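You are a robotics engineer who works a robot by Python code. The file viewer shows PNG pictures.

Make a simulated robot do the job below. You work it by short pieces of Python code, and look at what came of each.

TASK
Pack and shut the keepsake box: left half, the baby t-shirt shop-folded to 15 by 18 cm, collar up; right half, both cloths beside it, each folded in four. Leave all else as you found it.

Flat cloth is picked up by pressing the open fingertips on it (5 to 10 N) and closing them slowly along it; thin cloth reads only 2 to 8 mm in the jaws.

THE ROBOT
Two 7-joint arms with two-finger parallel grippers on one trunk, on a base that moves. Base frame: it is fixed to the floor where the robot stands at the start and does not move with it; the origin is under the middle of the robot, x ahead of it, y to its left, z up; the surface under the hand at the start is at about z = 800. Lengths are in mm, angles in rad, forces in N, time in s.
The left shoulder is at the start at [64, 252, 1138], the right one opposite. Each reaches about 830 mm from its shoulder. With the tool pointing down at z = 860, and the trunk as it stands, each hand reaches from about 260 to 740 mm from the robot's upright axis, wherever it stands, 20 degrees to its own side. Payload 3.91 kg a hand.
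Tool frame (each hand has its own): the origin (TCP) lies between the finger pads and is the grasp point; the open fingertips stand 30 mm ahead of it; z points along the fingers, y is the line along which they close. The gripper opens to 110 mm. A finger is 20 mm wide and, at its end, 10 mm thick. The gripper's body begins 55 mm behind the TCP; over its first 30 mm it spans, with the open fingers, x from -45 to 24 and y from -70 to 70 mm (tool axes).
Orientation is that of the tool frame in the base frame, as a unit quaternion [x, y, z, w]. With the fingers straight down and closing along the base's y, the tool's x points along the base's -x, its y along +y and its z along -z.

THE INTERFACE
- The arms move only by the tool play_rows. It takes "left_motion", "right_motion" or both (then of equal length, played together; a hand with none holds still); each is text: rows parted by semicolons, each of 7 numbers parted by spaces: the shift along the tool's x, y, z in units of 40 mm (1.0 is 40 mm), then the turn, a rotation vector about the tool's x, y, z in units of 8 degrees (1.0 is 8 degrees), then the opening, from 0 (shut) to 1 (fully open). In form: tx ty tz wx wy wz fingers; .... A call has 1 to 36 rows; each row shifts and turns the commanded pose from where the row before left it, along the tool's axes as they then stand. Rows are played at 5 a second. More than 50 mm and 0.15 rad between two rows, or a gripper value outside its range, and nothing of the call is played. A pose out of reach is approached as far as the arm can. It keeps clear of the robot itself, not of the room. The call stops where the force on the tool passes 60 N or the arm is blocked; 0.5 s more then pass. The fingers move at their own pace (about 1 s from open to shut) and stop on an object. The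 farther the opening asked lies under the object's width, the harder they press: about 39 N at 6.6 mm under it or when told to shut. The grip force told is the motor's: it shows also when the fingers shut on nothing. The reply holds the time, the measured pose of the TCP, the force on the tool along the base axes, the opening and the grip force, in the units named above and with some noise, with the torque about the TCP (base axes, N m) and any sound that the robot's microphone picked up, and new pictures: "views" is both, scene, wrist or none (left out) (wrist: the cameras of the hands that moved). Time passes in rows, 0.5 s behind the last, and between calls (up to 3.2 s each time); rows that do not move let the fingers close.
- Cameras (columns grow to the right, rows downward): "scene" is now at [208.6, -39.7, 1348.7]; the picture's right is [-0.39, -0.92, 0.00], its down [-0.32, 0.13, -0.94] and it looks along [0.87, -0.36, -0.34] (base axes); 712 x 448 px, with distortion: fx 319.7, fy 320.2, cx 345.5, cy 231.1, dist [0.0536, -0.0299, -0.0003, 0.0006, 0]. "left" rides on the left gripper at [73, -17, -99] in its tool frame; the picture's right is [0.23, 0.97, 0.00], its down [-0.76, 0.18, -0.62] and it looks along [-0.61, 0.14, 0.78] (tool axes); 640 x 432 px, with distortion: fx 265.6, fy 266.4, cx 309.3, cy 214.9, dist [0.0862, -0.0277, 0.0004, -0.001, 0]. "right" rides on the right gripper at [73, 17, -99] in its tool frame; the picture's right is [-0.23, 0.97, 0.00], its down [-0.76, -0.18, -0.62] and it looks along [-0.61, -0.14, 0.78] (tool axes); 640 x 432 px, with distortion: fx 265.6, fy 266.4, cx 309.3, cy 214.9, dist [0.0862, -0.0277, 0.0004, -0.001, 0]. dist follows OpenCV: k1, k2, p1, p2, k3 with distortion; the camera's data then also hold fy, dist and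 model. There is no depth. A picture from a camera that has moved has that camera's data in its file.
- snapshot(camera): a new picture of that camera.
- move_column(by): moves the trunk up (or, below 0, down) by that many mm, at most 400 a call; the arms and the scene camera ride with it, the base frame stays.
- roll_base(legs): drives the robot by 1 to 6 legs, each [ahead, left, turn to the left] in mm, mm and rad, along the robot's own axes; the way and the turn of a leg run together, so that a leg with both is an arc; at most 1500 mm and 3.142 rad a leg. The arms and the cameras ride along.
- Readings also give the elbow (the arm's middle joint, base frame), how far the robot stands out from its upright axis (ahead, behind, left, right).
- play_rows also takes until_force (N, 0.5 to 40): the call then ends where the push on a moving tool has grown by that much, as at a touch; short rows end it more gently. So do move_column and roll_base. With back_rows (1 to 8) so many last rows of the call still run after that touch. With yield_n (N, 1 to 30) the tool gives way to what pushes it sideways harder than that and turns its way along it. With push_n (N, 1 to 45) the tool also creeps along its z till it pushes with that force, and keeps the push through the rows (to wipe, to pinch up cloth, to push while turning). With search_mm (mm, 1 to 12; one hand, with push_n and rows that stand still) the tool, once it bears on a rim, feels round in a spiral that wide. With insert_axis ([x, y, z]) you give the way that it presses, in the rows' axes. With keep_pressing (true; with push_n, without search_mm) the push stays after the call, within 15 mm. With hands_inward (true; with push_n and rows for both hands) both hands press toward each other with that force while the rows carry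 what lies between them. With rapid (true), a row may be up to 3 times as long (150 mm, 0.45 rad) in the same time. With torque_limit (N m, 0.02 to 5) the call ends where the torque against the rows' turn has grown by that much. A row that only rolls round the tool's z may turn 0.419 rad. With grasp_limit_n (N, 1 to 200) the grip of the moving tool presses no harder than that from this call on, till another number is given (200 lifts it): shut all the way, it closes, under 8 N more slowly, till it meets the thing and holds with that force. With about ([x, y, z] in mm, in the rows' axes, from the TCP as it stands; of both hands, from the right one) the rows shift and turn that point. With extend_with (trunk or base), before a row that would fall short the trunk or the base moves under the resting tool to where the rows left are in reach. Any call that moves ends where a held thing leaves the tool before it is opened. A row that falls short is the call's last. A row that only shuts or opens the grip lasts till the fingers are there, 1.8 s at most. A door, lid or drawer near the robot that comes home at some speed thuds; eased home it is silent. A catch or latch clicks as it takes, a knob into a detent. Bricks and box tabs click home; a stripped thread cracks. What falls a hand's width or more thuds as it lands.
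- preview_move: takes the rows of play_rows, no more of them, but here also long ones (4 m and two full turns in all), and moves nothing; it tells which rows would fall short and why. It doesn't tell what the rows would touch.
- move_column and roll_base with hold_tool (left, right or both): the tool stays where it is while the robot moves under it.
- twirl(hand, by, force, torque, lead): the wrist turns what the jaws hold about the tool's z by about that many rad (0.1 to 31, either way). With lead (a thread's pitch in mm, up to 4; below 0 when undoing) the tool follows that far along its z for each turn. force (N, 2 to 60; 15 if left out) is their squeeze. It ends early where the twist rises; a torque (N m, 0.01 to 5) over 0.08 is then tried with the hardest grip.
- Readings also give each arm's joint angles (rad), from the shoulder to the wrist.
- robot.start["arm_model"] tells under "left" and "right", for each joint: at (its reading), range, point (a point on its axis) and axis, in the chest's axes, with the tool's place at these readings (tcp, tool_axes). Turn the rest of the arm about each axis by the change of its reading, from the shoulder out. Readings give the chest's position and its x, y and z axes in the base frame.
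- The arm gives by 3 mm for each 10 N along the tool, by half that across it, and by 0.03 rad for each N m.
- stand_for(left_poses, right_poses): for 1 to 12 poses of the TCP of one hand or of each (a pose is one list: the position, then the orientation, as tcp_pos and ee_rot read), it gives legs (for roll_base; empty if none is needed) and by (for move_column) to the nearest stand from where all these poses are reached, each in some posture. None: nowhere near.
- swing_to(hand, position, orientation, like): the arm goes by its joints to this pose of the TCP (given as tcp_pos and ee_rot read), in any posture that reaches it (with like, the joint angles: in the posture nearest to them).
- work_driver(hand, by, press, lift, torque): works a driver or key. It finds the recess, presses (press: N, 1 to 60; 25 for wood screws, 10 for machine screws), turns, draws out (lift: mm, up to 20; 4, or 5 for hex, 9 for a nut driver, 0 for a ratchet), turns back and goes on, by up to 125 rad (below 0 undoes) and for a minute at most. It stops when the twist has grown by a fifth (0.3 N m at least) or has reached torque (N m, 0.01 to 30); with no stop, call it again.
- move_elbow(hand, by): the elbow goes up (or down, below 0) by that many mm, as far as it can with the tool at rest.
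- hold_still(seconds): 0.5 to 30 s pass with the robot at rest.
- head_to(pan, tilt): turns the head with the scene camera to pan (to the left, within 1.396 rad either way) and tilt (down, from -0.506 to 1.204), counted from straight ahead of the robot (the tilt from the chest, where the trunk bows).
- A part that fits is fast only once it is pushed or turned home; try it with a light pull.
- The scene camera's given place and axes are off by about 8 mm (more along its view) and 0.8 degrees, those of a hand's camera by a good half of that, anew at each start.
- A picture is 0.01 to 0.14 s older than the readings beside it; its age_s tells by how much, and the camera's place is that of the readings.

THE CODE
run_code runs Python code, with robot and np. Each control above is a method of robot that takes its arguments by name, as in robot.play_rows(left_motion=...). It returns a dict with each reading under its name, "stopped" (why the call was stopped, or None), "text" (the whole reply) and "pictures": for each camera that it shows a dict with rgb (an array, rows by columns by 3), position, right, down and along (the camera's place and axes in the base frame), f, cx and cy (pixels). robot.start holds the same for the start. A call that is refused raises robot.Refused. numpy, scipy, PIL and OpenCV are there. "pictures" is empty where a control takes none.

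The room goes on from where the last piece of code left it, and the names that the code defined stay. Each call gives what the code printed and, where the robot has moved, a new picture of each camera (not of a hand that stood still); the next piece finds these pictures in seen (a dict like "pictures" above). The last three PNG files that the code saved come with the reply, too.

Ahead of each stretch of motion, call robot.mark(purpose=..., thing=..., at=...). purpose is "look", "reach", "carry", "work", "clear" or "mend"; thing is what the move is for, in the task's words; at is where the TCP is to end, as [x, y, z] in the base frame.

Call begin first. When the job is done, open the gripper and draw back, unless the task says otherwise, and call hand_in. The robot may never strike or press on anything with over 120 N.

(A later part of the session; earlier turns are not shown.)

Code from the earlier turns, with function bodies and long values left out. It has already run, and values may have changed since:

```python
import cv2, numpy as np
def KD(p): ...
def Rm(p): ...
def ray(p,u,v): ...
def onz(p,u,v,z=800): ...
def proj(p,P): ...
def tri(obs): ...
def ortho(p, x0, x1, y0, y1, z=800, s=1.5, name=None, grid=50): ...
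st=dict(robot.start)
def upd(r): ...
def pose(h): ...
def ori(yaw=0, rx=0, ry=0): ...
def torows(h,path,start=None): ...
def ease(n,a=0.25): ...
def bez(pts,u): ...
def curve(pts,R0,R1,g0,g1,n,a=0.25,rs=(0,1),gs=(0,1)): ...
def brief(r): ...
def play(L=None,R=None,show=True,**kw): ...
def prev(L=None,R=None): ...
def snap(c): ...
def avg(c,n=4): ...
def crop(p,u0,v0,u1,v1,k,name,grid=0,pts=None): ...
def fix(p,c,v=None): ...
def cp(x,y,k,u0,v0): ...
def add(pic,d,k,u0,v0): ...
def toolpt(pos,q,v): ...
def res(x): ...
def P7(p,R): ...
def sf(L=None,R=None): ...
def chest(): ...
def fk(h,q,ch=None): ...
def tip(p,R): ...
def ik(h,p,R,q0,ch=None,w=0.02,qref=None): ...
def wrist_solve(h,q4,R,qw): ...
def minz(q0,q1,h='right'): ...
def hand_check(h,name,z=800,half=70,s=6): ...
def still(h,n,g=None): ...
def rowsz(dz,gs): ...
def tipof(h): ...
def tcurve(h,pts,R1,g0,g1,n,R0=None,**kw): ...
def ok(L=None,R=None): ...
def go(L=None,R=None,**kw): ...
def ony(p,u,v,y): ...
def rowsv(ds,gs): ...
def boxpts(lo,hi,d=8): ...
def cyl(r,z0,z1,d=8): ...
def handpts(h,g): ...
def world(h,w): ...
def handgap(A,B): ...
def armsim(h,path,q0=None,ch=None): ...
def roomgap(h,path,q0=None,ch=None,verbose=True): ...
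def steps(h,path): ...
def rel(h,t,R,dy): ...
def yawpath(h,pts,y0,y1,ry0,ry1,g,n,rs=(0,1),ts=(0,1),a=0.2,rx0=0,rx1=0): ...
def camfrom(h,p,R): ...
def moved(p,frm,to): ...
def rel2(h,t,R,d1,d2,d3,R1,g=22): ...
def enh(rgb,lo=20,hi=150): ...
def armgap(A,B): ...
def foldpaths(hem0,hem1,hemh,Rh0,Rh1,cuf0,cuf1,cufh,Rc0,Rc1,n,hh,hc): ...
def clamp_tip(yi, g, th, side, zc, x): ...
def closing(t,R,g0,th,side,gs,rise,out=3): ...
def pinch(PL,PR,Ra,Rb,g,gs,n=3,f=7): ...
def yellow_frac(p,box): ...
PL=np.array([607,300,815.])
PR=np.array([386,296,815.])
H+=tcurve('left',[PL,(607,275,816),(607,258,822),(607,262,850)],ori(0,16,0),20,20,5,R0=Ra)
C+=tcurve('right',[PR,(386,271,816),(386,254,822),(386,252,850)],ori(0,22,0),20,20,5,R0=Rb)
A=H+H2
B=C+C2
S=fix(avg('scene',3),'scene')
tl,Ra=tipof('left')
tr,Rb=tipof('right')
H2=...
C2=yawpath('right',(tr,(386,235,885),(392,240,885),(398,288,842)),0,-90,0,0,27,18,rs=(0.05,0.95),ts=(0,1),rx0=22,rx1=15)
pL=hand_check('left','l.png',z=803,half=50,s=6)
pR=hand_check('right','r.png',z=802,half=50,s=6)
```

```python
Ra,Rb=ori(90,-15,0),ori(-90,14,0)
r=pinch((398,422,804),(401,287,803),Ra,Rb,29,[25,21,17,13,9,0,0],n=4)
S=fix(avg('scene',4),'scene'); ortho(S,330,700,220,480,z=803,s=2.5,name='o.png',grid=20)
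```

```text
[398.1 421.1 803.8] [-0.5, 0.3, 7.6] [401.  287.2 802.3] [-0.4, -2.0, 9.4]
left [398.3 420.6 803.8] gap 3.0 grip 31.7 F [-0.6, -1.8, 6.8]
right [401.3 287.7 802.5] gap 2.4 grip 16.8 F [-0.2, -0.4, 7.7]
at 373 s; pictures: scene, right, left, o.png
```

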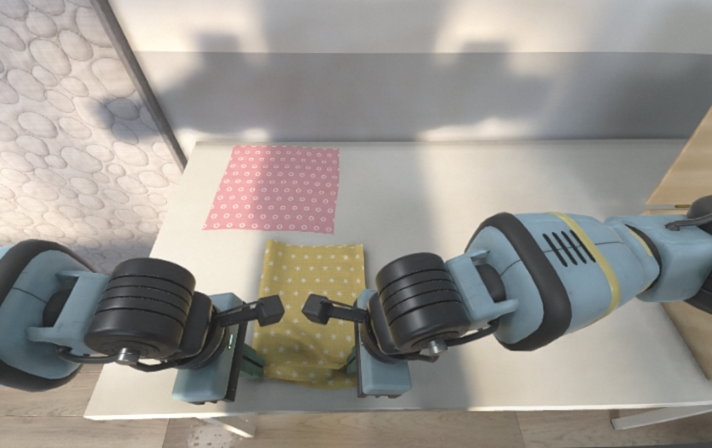

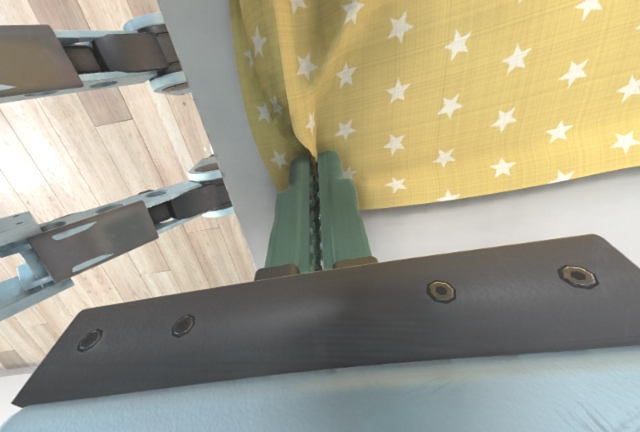

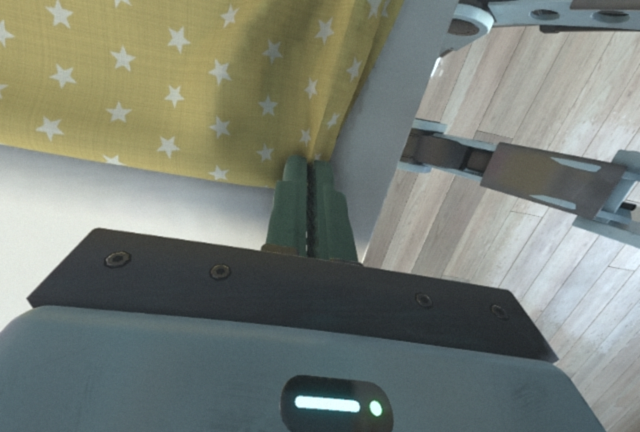

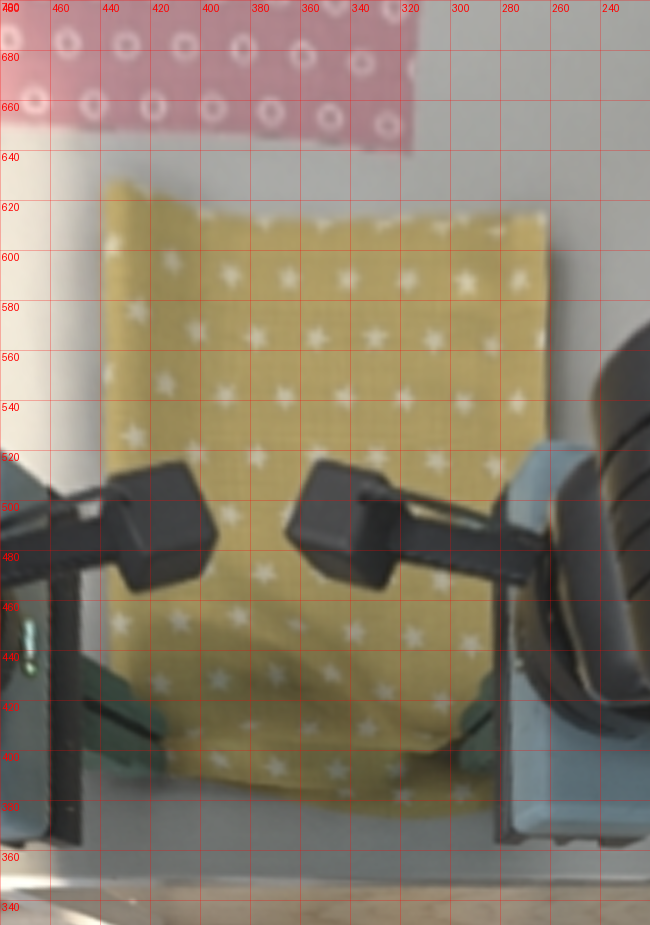

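```python
tl,Ra=tipof('left'); tr,Rb=tipof('right')
A=tcurve('left',[(399,422,835),(415,422,855)],Ra,0,0,4); B=tcurve('right',[(402,286,835),(417,286,855)],Rb,0,0,4)
robot.mark(purpose='work',thing='yellow cloth (second fold)',at=[590,430,850])
r=go(A,B,show=False); print(st['left_finger_gap'],st['right_finger_gap'],st['right_grasp_force'])
S=fix(avg('scene',4),'scene'); crop(S,230,300,400,410,6,'s.png')
```

```text
3.0 2.4 16.4
at 374 s; pictures: scene, right, left, s.png
```

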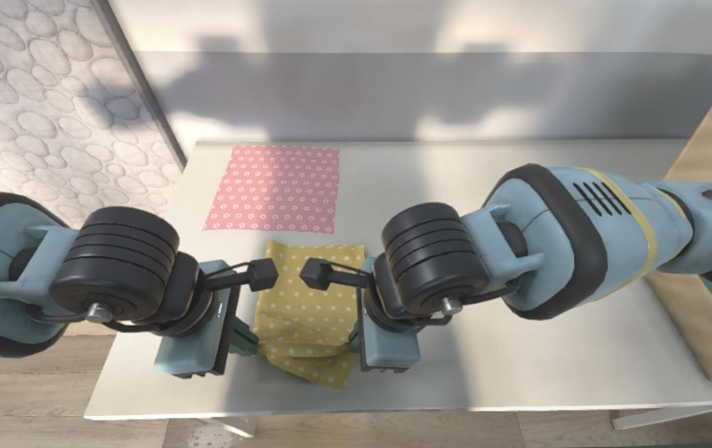

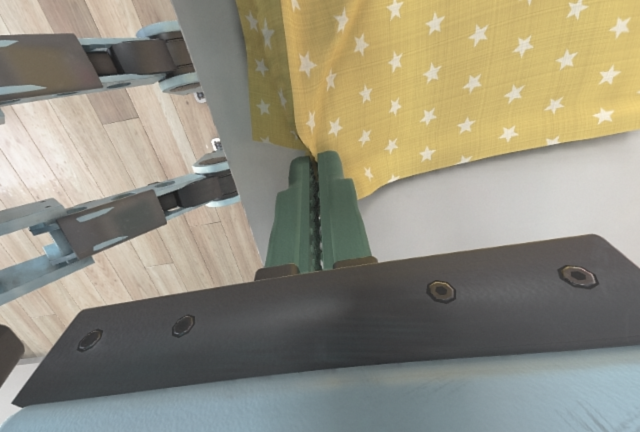

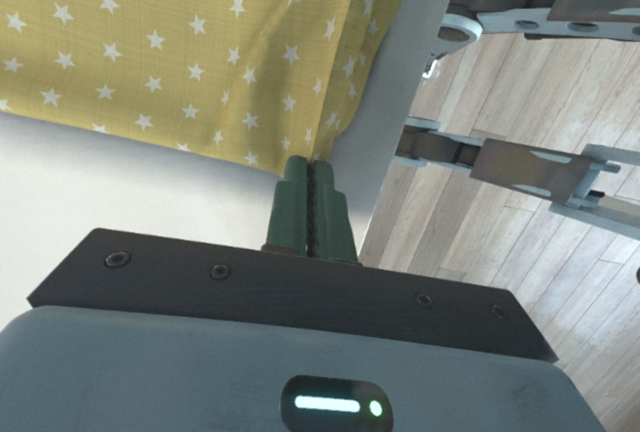

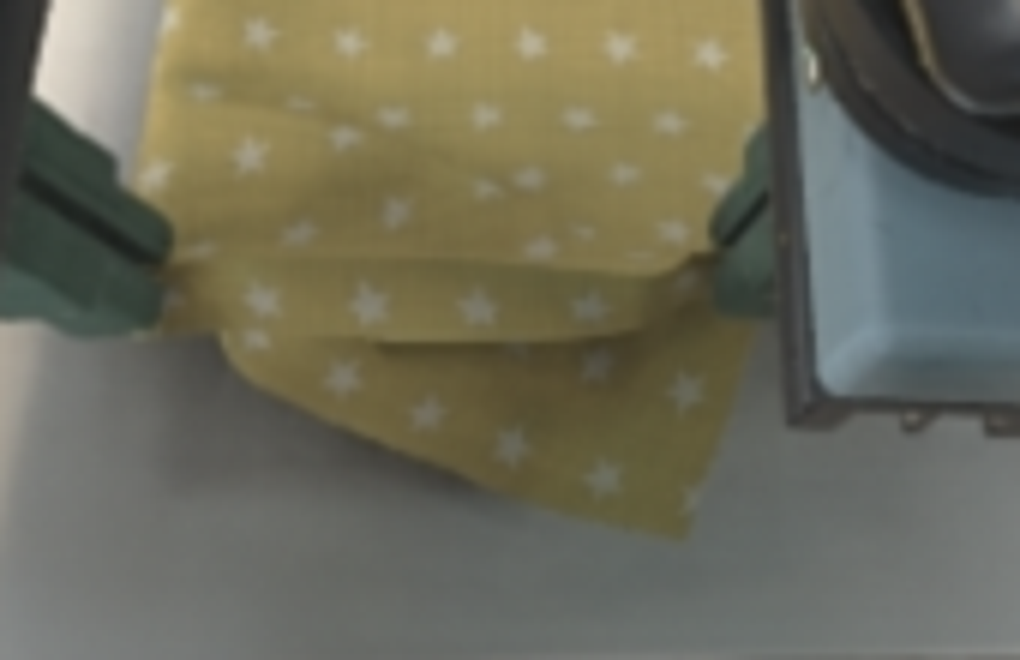

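```python
A=tcurve('left',[(403,422,838),(398,423,808)],Ra,0,0,4); B=tcurve('right',[(407,286,838),(406,287,812)],Rb,0,0,4)
robot.mark(purpose='mend',thing='yellow cloth (loose corner)',at=B[-1][0].tolist())
r=go(A,B,show=False)
pR=hand_check('right','r.png',z=801,half=60,s=6)
S=fix(avg('scene',4),'scene'); ortho(S,330,700,220,480,z=803,s=2.5,name='o.png',grid=20)
```

```text
at 376 s; pictures: scene, right, left, r.png, o.png
```

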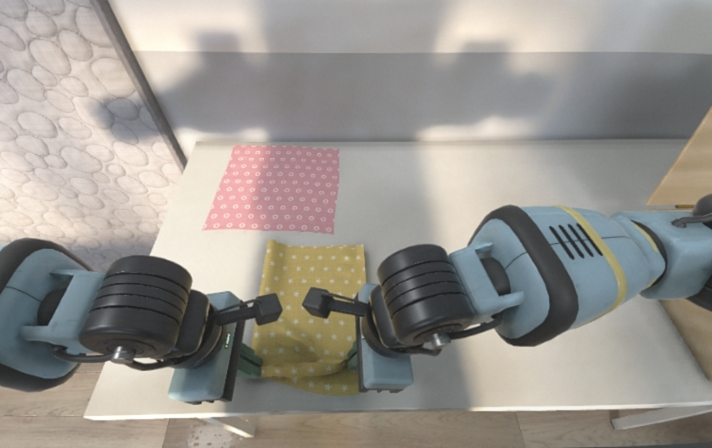

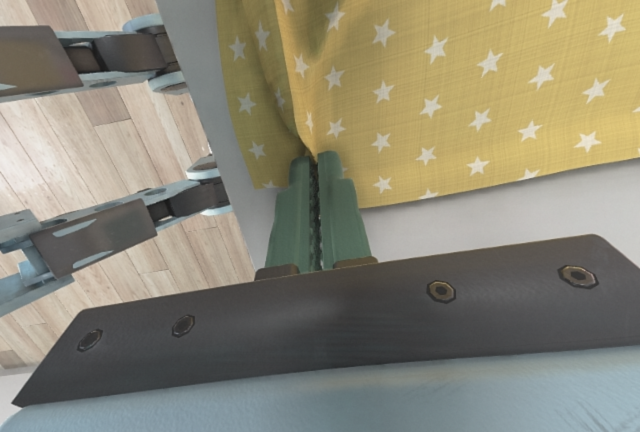

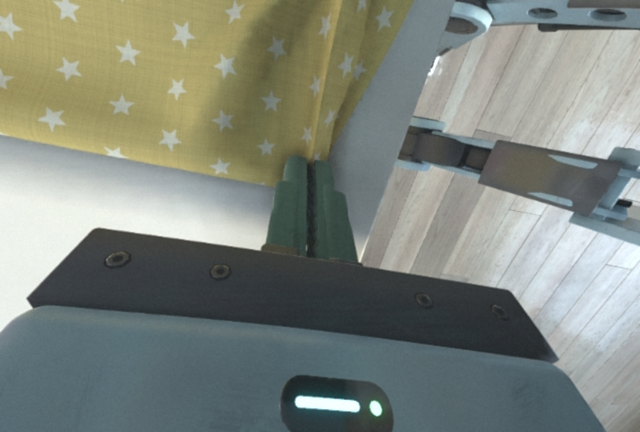

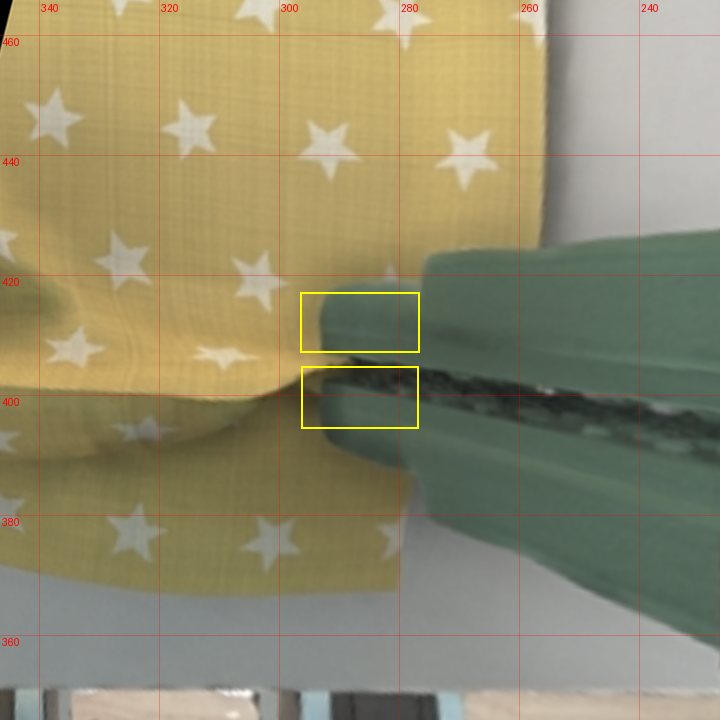

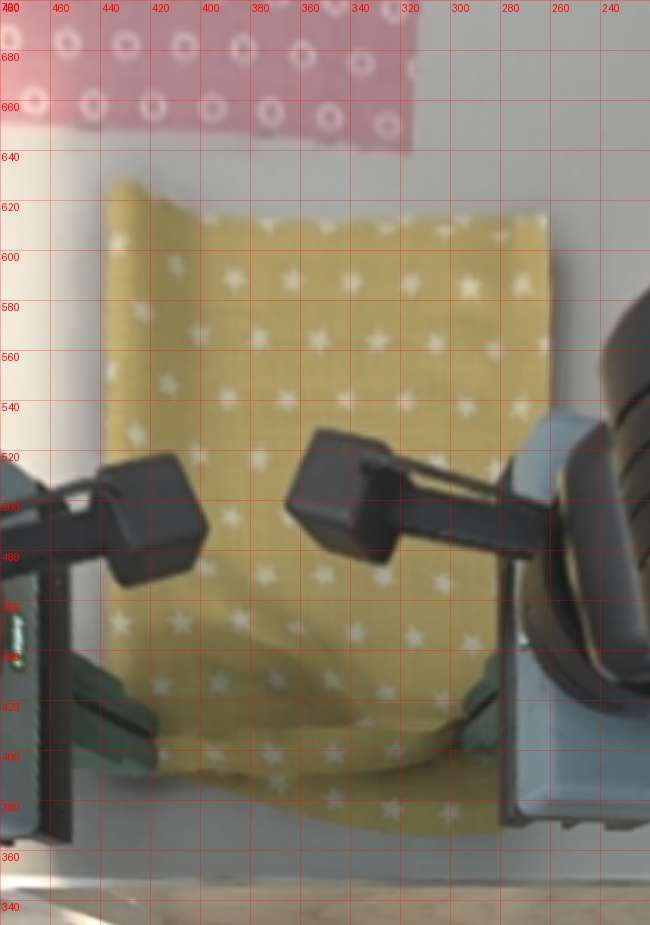

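```python
tr,Rb=tipof('right')
B=[(tip((407,291,814),Rb),Rb,0),(tip((408,295,815),Rb),Rb,0),(tip((403,295,815),Rb),Rb,12),(tip((397,295,815),Rb),Rb,24),(tip((392,295,814),Rb),Rb,34),(tip((392,295,812),Rb),Rb,34)]
r=go(None,B,show=False); print(tipof('right')[0],st['right_finger_gap'])
pR=hand_check('right','r.png',z=801,half=60,s=6); crop(pR,220,60,420,220,4,'r2.png')
```

```text
[392.58 294.73 812.91] 34.0
at 377 s; pictures: scene, right, r.png, r2.png
```

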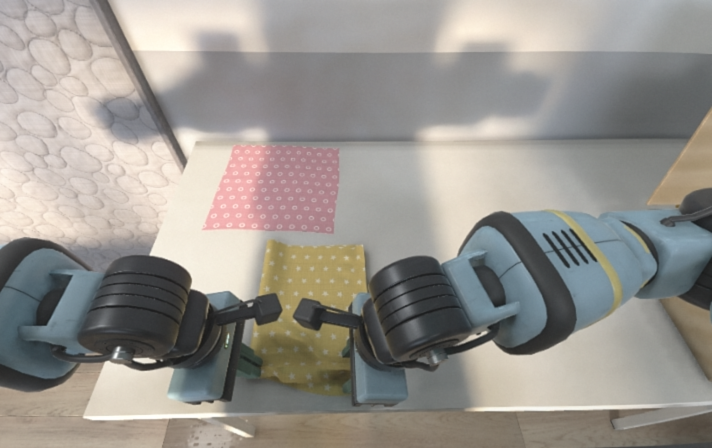

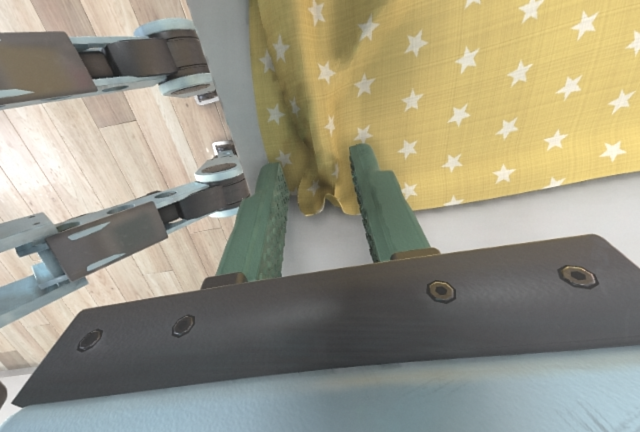

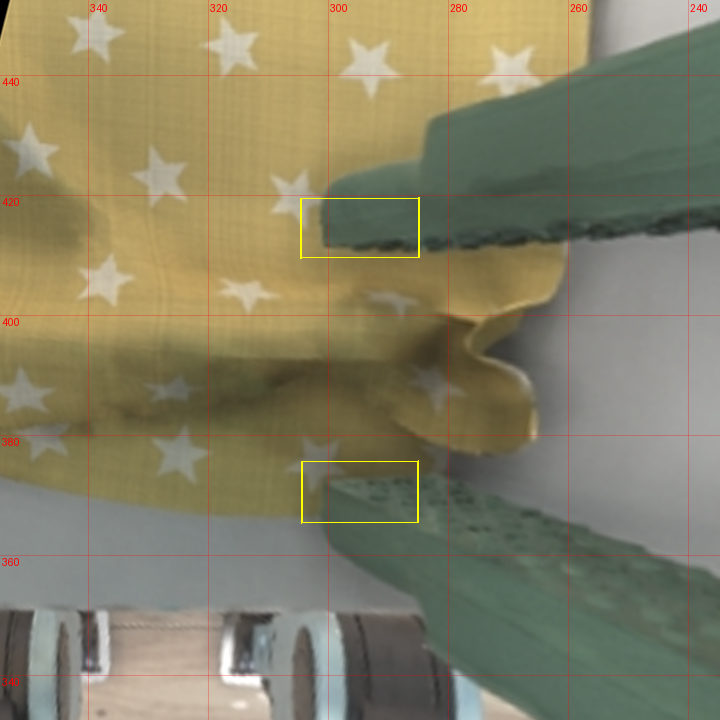

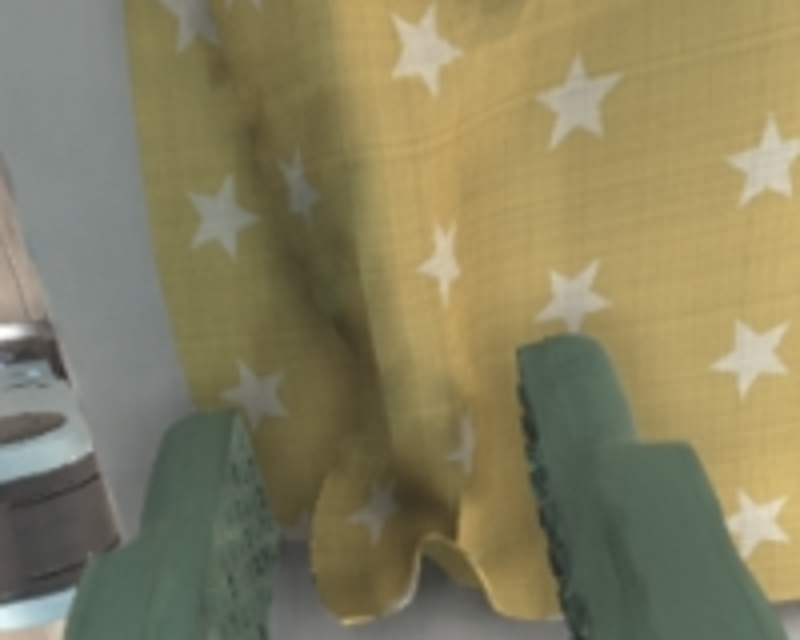

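```python
Rb=ori(-90,14,-2.5)
B=tcurve('right',[np.array([394,294,802.5])-5*Rb.apply([0,0,1])],Rb,34,34,2)
r=go(None,B,show=False)
r=upd(robot.play_rows(right_motion=rowsz([2,2],[34]*4),push_n=8)); print(tipof('right')[0],st['right_ft_force'],st['right_wrist_torque'])
gs=[29,24,19,14,10,0,0]; ds=[(0,2.3,0)]*5+[(0,1.5,0)]
r=upd(robot.play_rows(right_motion=rowsv(ds,gs),push_n=8)); print(tipof('right')[0],st['right_finger_gap'],st['right_grasp_force'],st['right_ft_force'])
pR=hand_check('right','r.png',z=801,half=60,s=6)
S=fix(avg('scene',4),'scene'); ortho(S,330,700,220,480,z=803,s=2.5,name='o.png',grid=20)
```

```text
[393.61 294.87 802.54] [-0.2, -1.2, 8.9] [-0.09, 0.18, 0.03]
[406.62 295.45 802.36] 3.0 39.5 [-2.0, 0.6, 7.5]
at 381 s; pictures: scene, right, r.png, o.png
```

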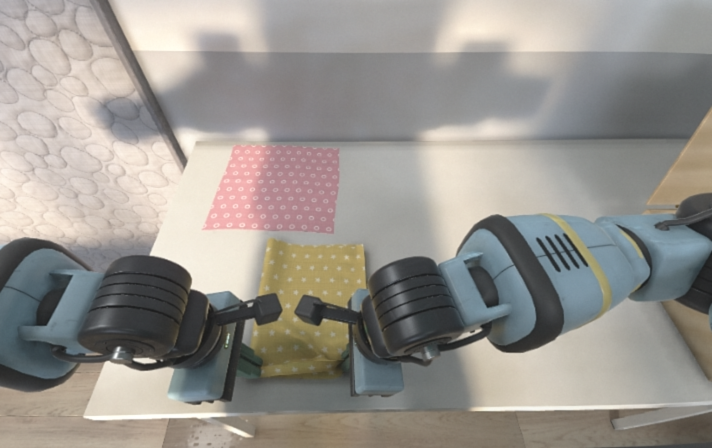

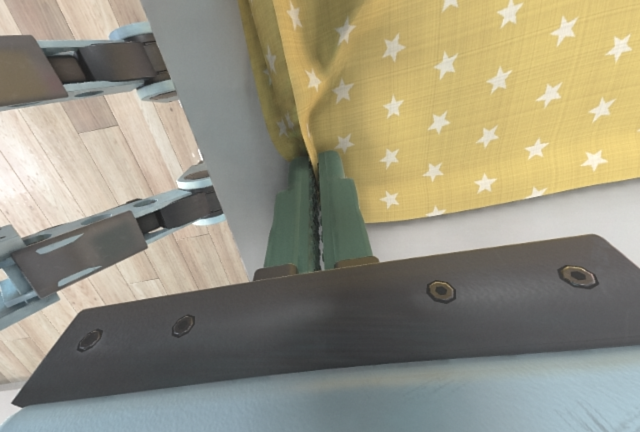

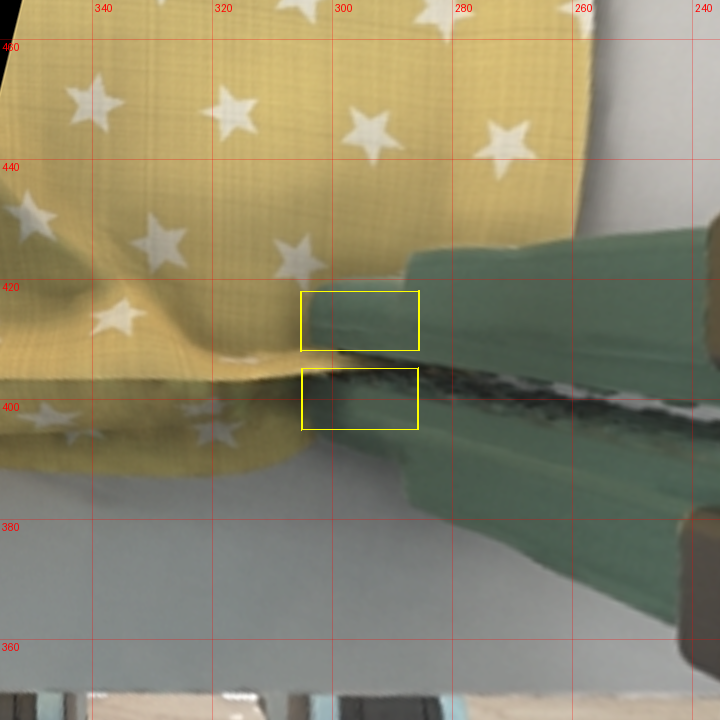

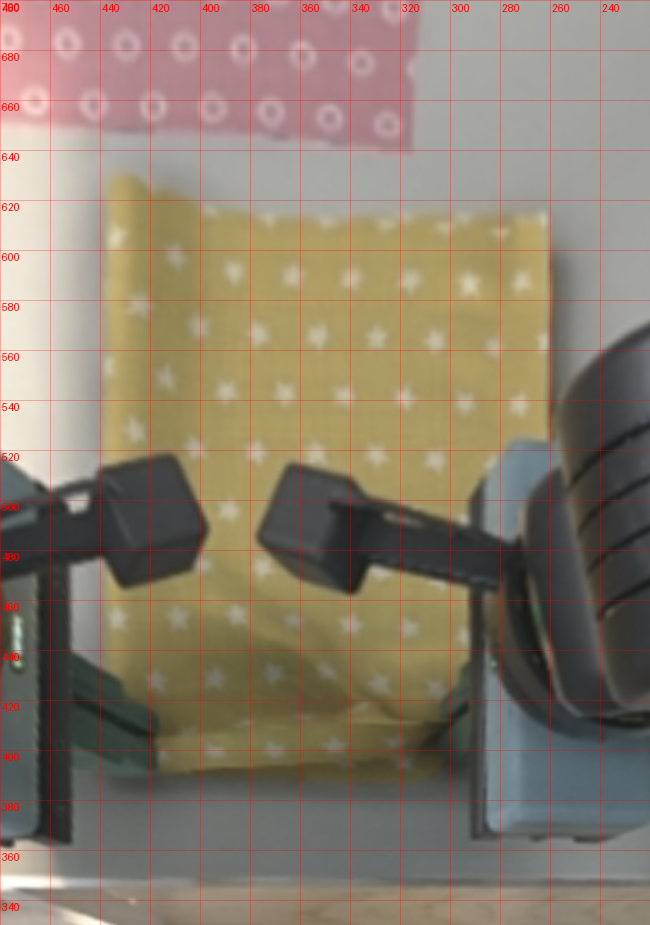

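```python
tl,Ra=tipof('left'); tr,Rb=tipof('right')
H,C=foldpaths(tl,(580,421,830),74,Ra,ori(90,-15,22),tr,(573,289,824),72,Rb,ori(-90,14,22),14,'left','right')
for i in range(len(C)):
    k=min(1,(i+1)/4); e=ease(14,0.25)[i]
    C[i]=(C[i][0]+np.array([0,(289-tr[1])*max(0,k-e),0]),C[i][1],0)
print(steps('left',H),handgap(H,C))
robot.mark(purpose='work',thing='yellow cloth (second fold)',at=H[-1][0].tolist())
r=go(H,C)
pL=fix(avg('left',3),'left'); pR=fix(avg('right',3),'right'); S=fix(avg('scene',4),'scene')
ortho(S,440,700,220,480,z=808,s=3,name='o.png',grid=20)
```

```text
(np.float64(21.1), 0.034) [1. 2. 3. 2. 1. 1. 1. 1. 1. 2. 2. 3. 2. 2.]
stopped: None
left pos [590.1, 429.4, 856.4] z [-0.36, -0.26, -0.89] y [-0.93, 0.0, 0.38] F [0.3, -1.6, 0.4] gap 3.0 grip 32.0 elb [440.0, 696.0, 1038.0] q [1.696, 0.508, -1.356, 1.403, -1.41, 1.595, -0.648]
right pos [583.8, 281.7, 848.8] z [-0.36, 0.23, -0.9] y [0.93, 0.0, -0.37] F [-0.5, 1.3, 0.0] gap 3.0 grip 39.2 elb [462.1, -3.9, 1047.0] q [1.761, 0.267, -1.478, 1.276, -1.389, 1.517, -0.553]
left joints allow a turn about the tool's z of: [2.269, -3.665] | right joints allow a turn about the tool's z of: [3.665, -2.443] | robot x, y, heading: [85.0, 307.0, -0.006] | chest position: [129.5, 309.3, 1144.0] | stops so far: 1
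at 384 s; pictures: scene, right, left, o.png
```

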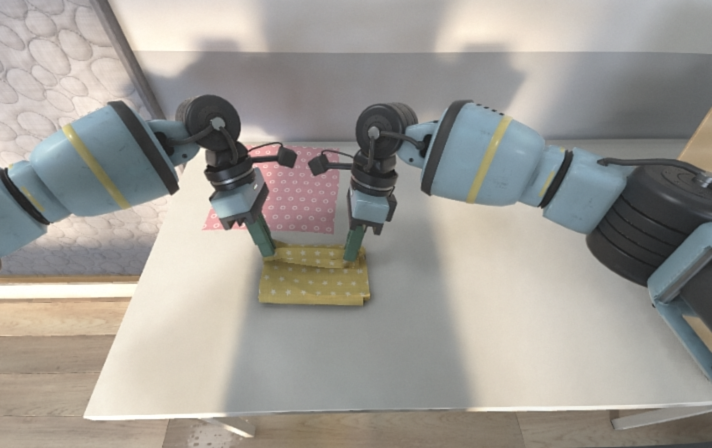

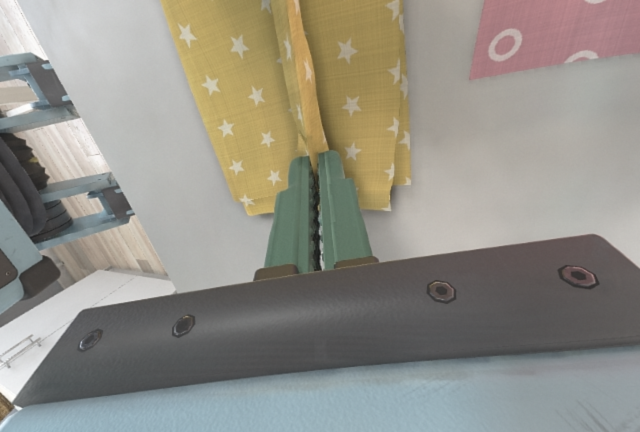

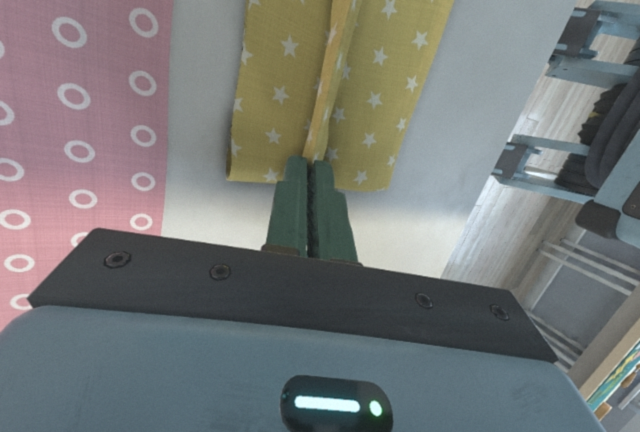

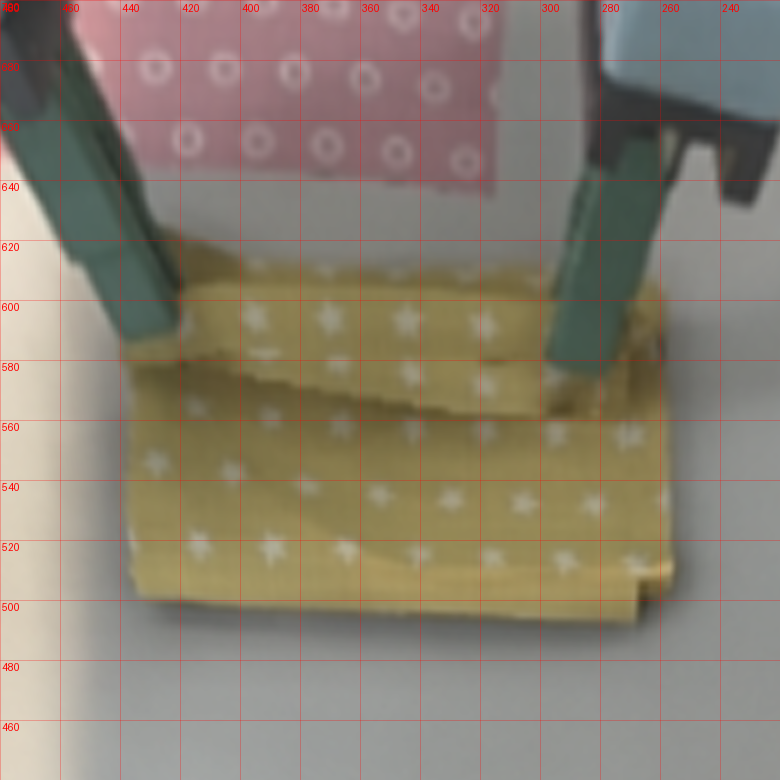

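```python
tl,Ra=tipof('left'); tr,Rb=tipof('right'); print(tl,tr)
PL=np.array([580,422,823.]); PR=np.array([578,288,817.])
H=[(tip(PL,Ra),Ra,0)]; C=[(tip(PR,Rb),Rb,0)]
H+=[(H[-1][0],Ra,g) for g in (12,22,24)]; C+=[(C[-1][0],Rb,g) for g in (12,22,24)]
H+=tcurve('left',[PL,(610,422,819),(636,422,819),(634,426,858)],ori(90,-15,8),24,24,8,R0=Ra); C+=tcurve('right',[PR,(608,288,813),(636,288,813),(634,284,858)],ori(-90,14,8),24,24,8,R0=Rb)
roomgap('left',H); roomgap('right',C)
robot.mark(purpose='work',thing='yellow cloth (second fold)',at=H[-1][0].tolist())
r=go(H,C,show=False)
pL=fix(avg('left',3),'left'); pR=fix(avg('right',3),'right'); S=fix(avg('scene',4),'scene')
ortho(S,440,700,220,480,z=808,s=3,name='o.png',grid=20)
```

```text
[579.17 421.58 829.58] [572.99 288.69 821.7 ]
left hand-lid 570 hand-box 579 arm-lid 647 arm-box 663 lowest 812 ikerr 0.0 q end [ 1.77  0.52 -1.34  1.42 -1.54  1.51 -0.68] elbow [ 444.  700. 1060.]
right hand-lid 389 hand-box 425 arm-lid 238 arm-box 216 lowest 806 ikerr 0.0 q end [ 1.85  0.28 -1.47  1.27 -1.51  1.44 -0.59] elbow [ 468.   -8. 1077.]
at 387 s; pictures: scene, right, left, o.png
```

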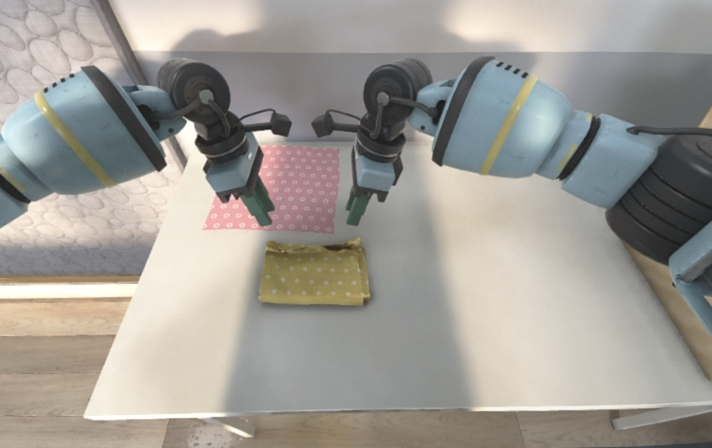

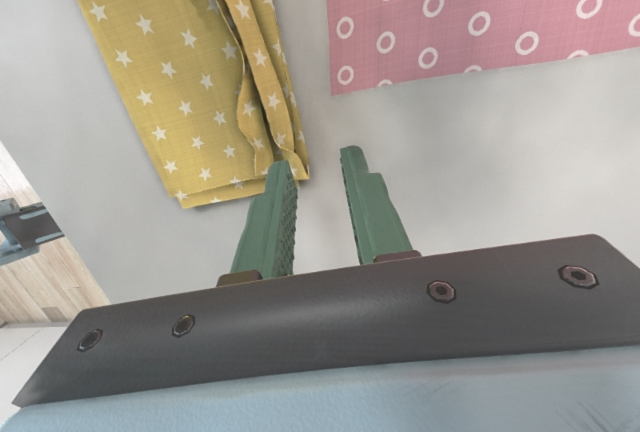

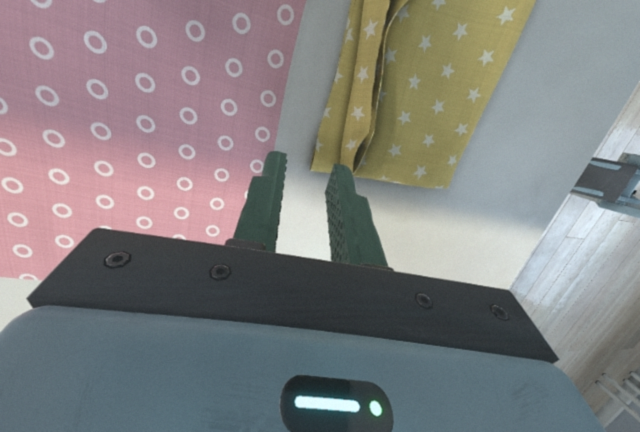

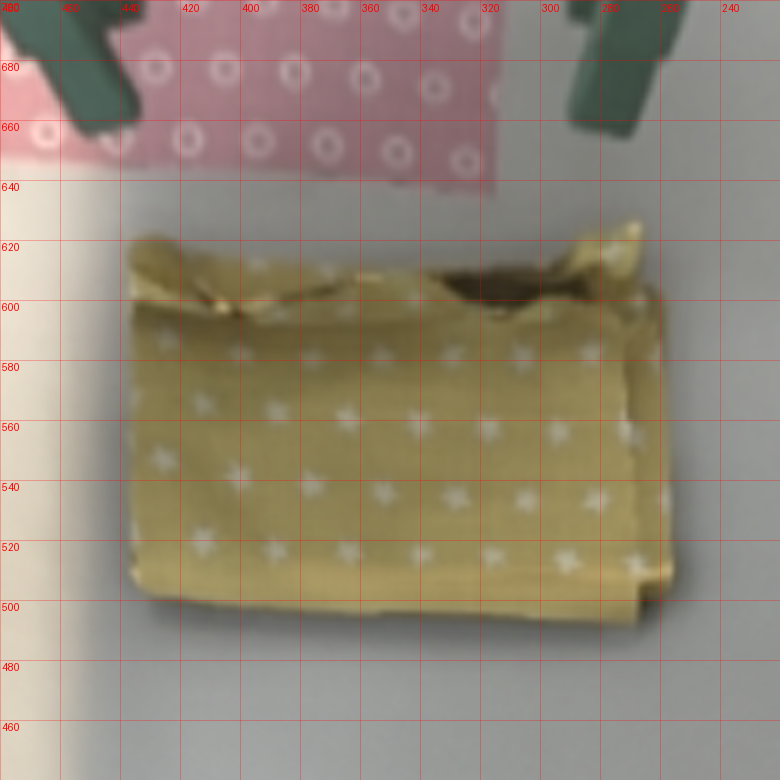

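```python
crop(S,245,225,385,315,7,'s.png',grid=20); crop(pL,290,0,540,200,4,'l.png',grid=20); crop(pR,70,0,340,220,4,'r.png',grid=20)
```

```text
at 387 s; pictures: s.png, l.png, r.png
```

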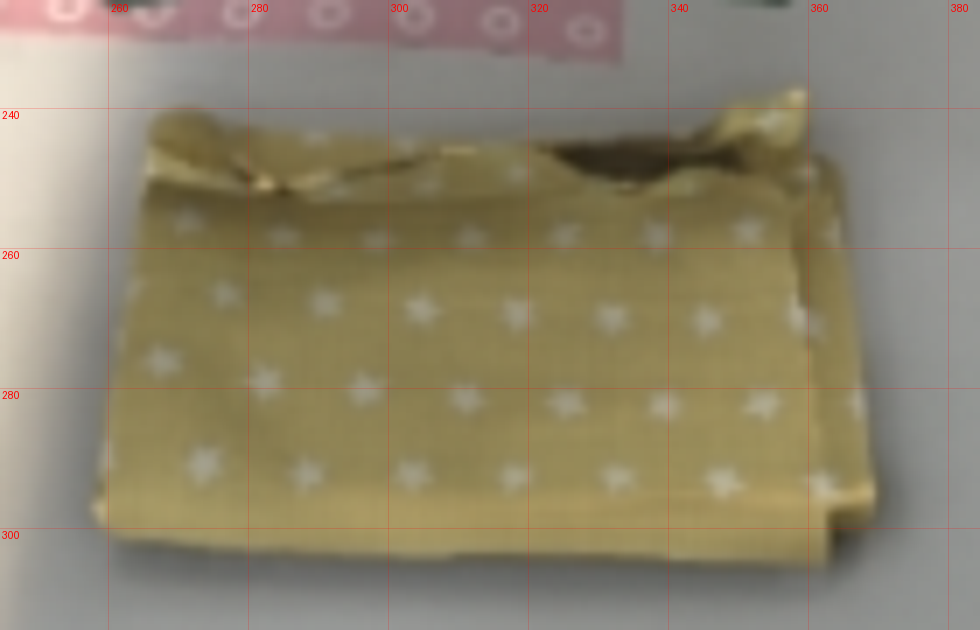

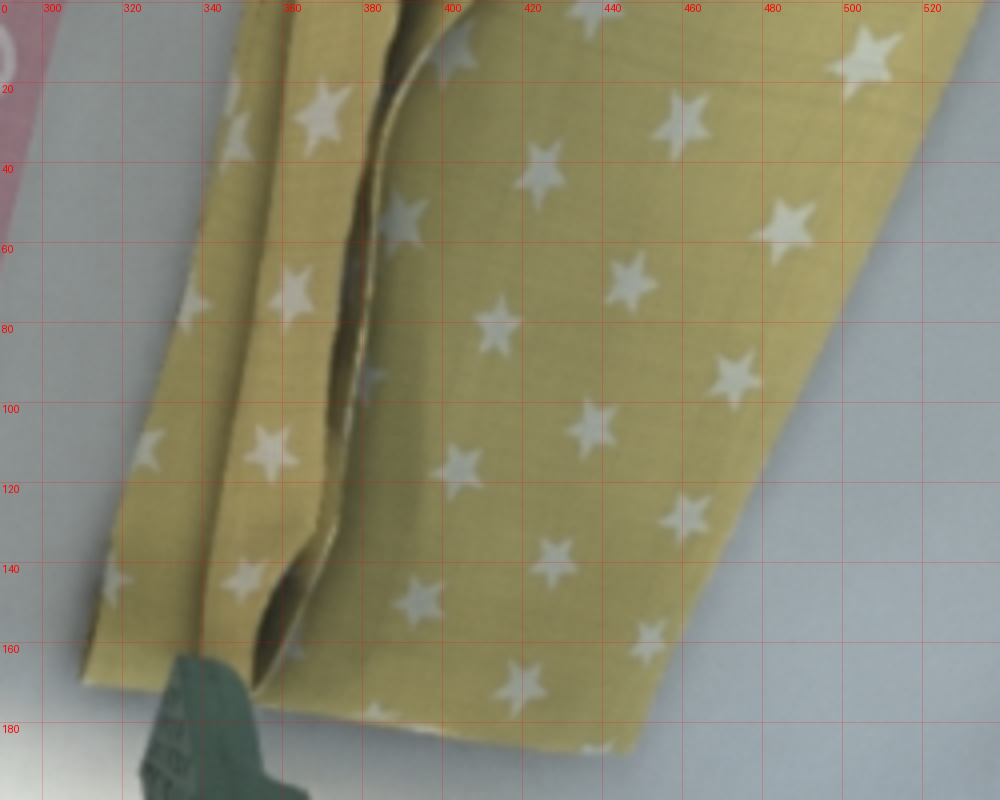

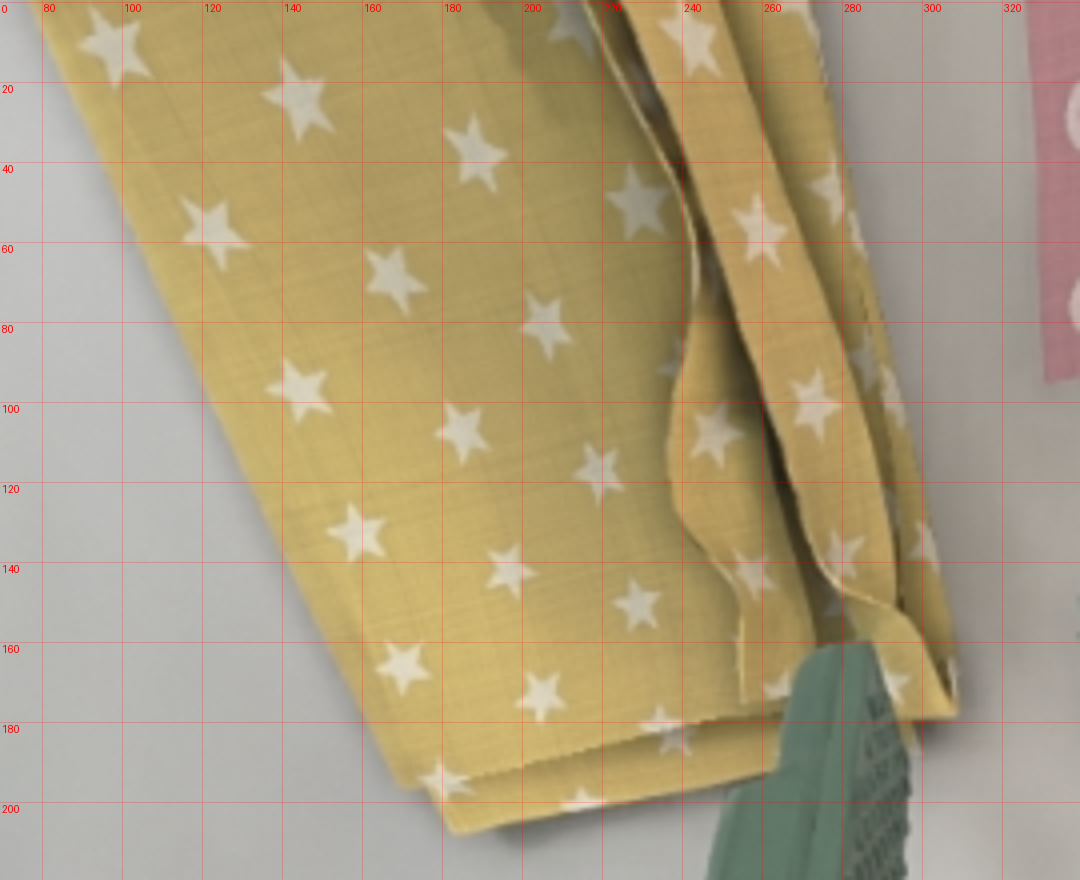

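```python
Ra,Rb=ori(90,-14,0),ori(-90,14,0)
A=tcurve('left',[(590,422,862),(556,416,855),(556,416,812)],Ra,24,0,7,gs=(0,0.6)); B=tcurve('right',[(590,284,862),(556,286,855),(556,287,811)],Rb,24,0,7,gs=(0,0.6))
print(handgap(A,B))
robot.mark(purpose='work',thing='yellow cloth (smooth its edge)',at=tip((590,416,805),Ra).tolist())
r=go(A,B,show=False)
m=rowsz([3,2],[0]*3); upd(robot.play_rows(left_motion=m,right_motion=m,push_n=4)); print(tipof('left')[0].round(1),st['left_ft_force'],tipof('right')[0].round(1),st['right_ft_force'])
gs=[12,22,32,42,52,62,64]; d=[5,5,5,5,5,5,1]
r=upd(robot.play_rows(left_motion=rowsv([(0,-x,0) for x in d],gs),right_motion=rowsv([(0,x,0) for x in d],gs),push_n=4))
for h in ('left','right'): print(h,tipof(h)[0].round(1),st[h+'_finger_gap'],st[h+'_ft_force'])
S=fix(avg('scene',4),'scene'); crop(S,235,215,395,315,6,'s.png',grid=20)
```

```text
[2. 2. 2. 1. 1. 1. 1.]
[556.1 412.9 805.1] [-0.5, -0.1, 6.0] [555.6 289.2 803.4] [-0.1, -1.1, 4.2]
left [586.3 412.1 805.6] 63.7 [-2.0, -0.7, 5.5]
right [586.2 289.9 803.6] 64.3 [-0.4, -0.4, 4.4]
at 392 s; pictures: scene, right, left, s.png
```

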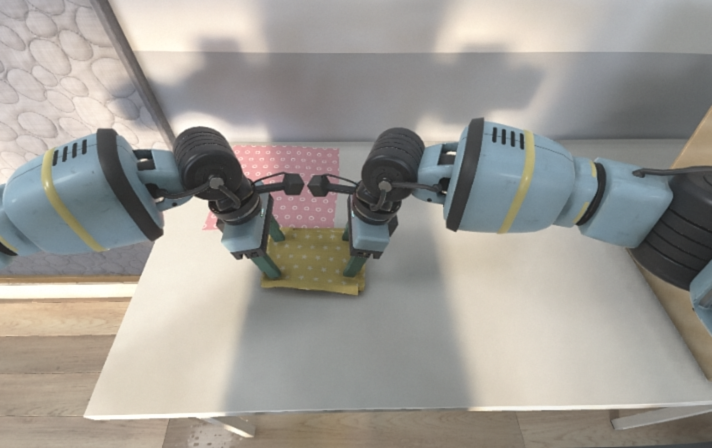

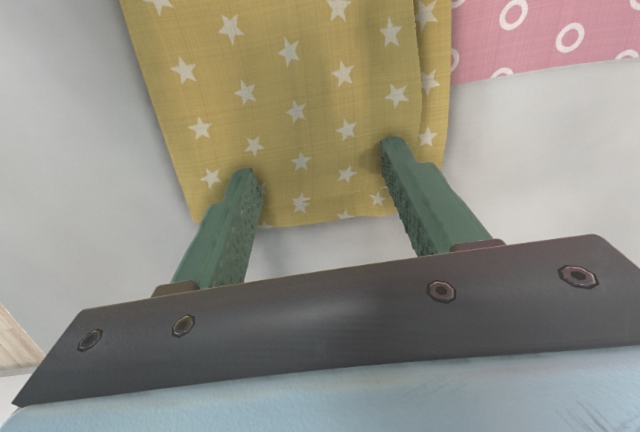

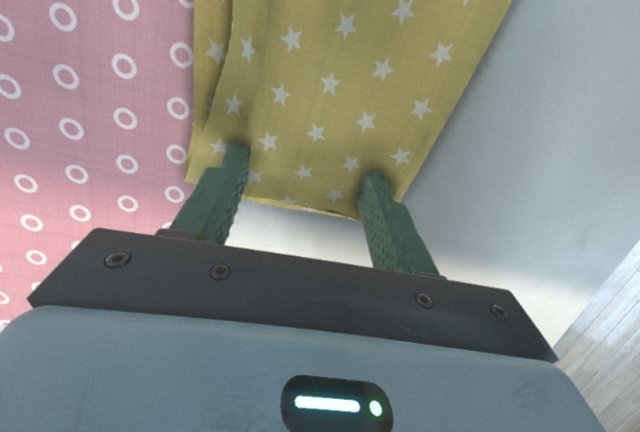

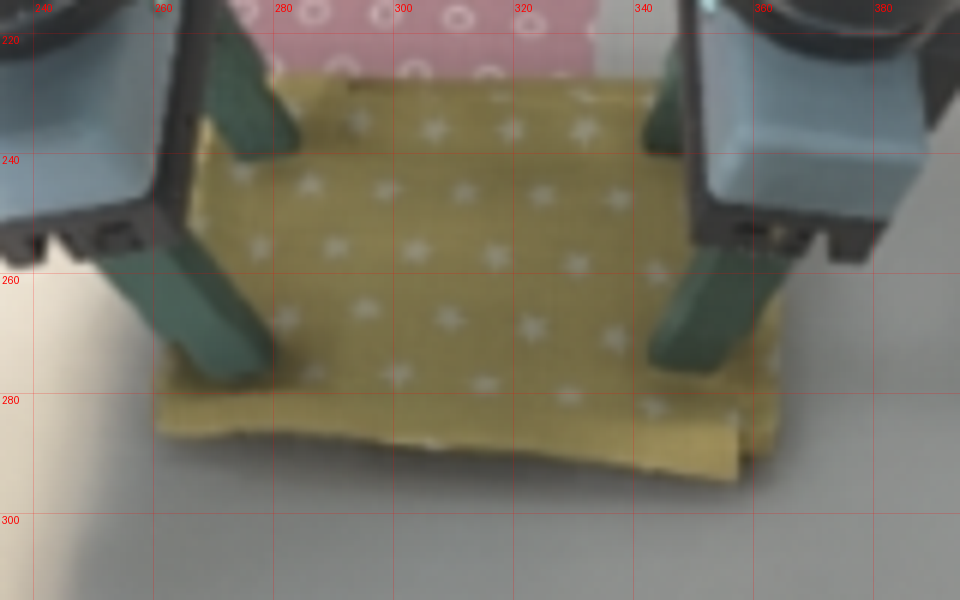

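```python
A=tcurve('left',[(586,415,850),(560,418,850),(534,419,845)],Ra,64,40,6); B=tcurve('right',[(586,288,850),(560,287,850),(528,287,845)],Rb,64,40,6)
robot.mark(purpose='reach',thing='folded yellow cloth',at=tip((534,419,803),Ra).tolist())
r=go(A,B,show=False)
pL=hand_check('left','l.png',z=808,half=70,s=5); pR=hand_check('right','r.png',z=808,half=70,s=5)
S=fix(avg('scene',4),'scene'); ortho(S,460,720,220,480,z=808,s=3,name='o.png',grid=20)
```

```text
at 394 s; pictures: scene, right, left, l.png, r.png, o.png
```

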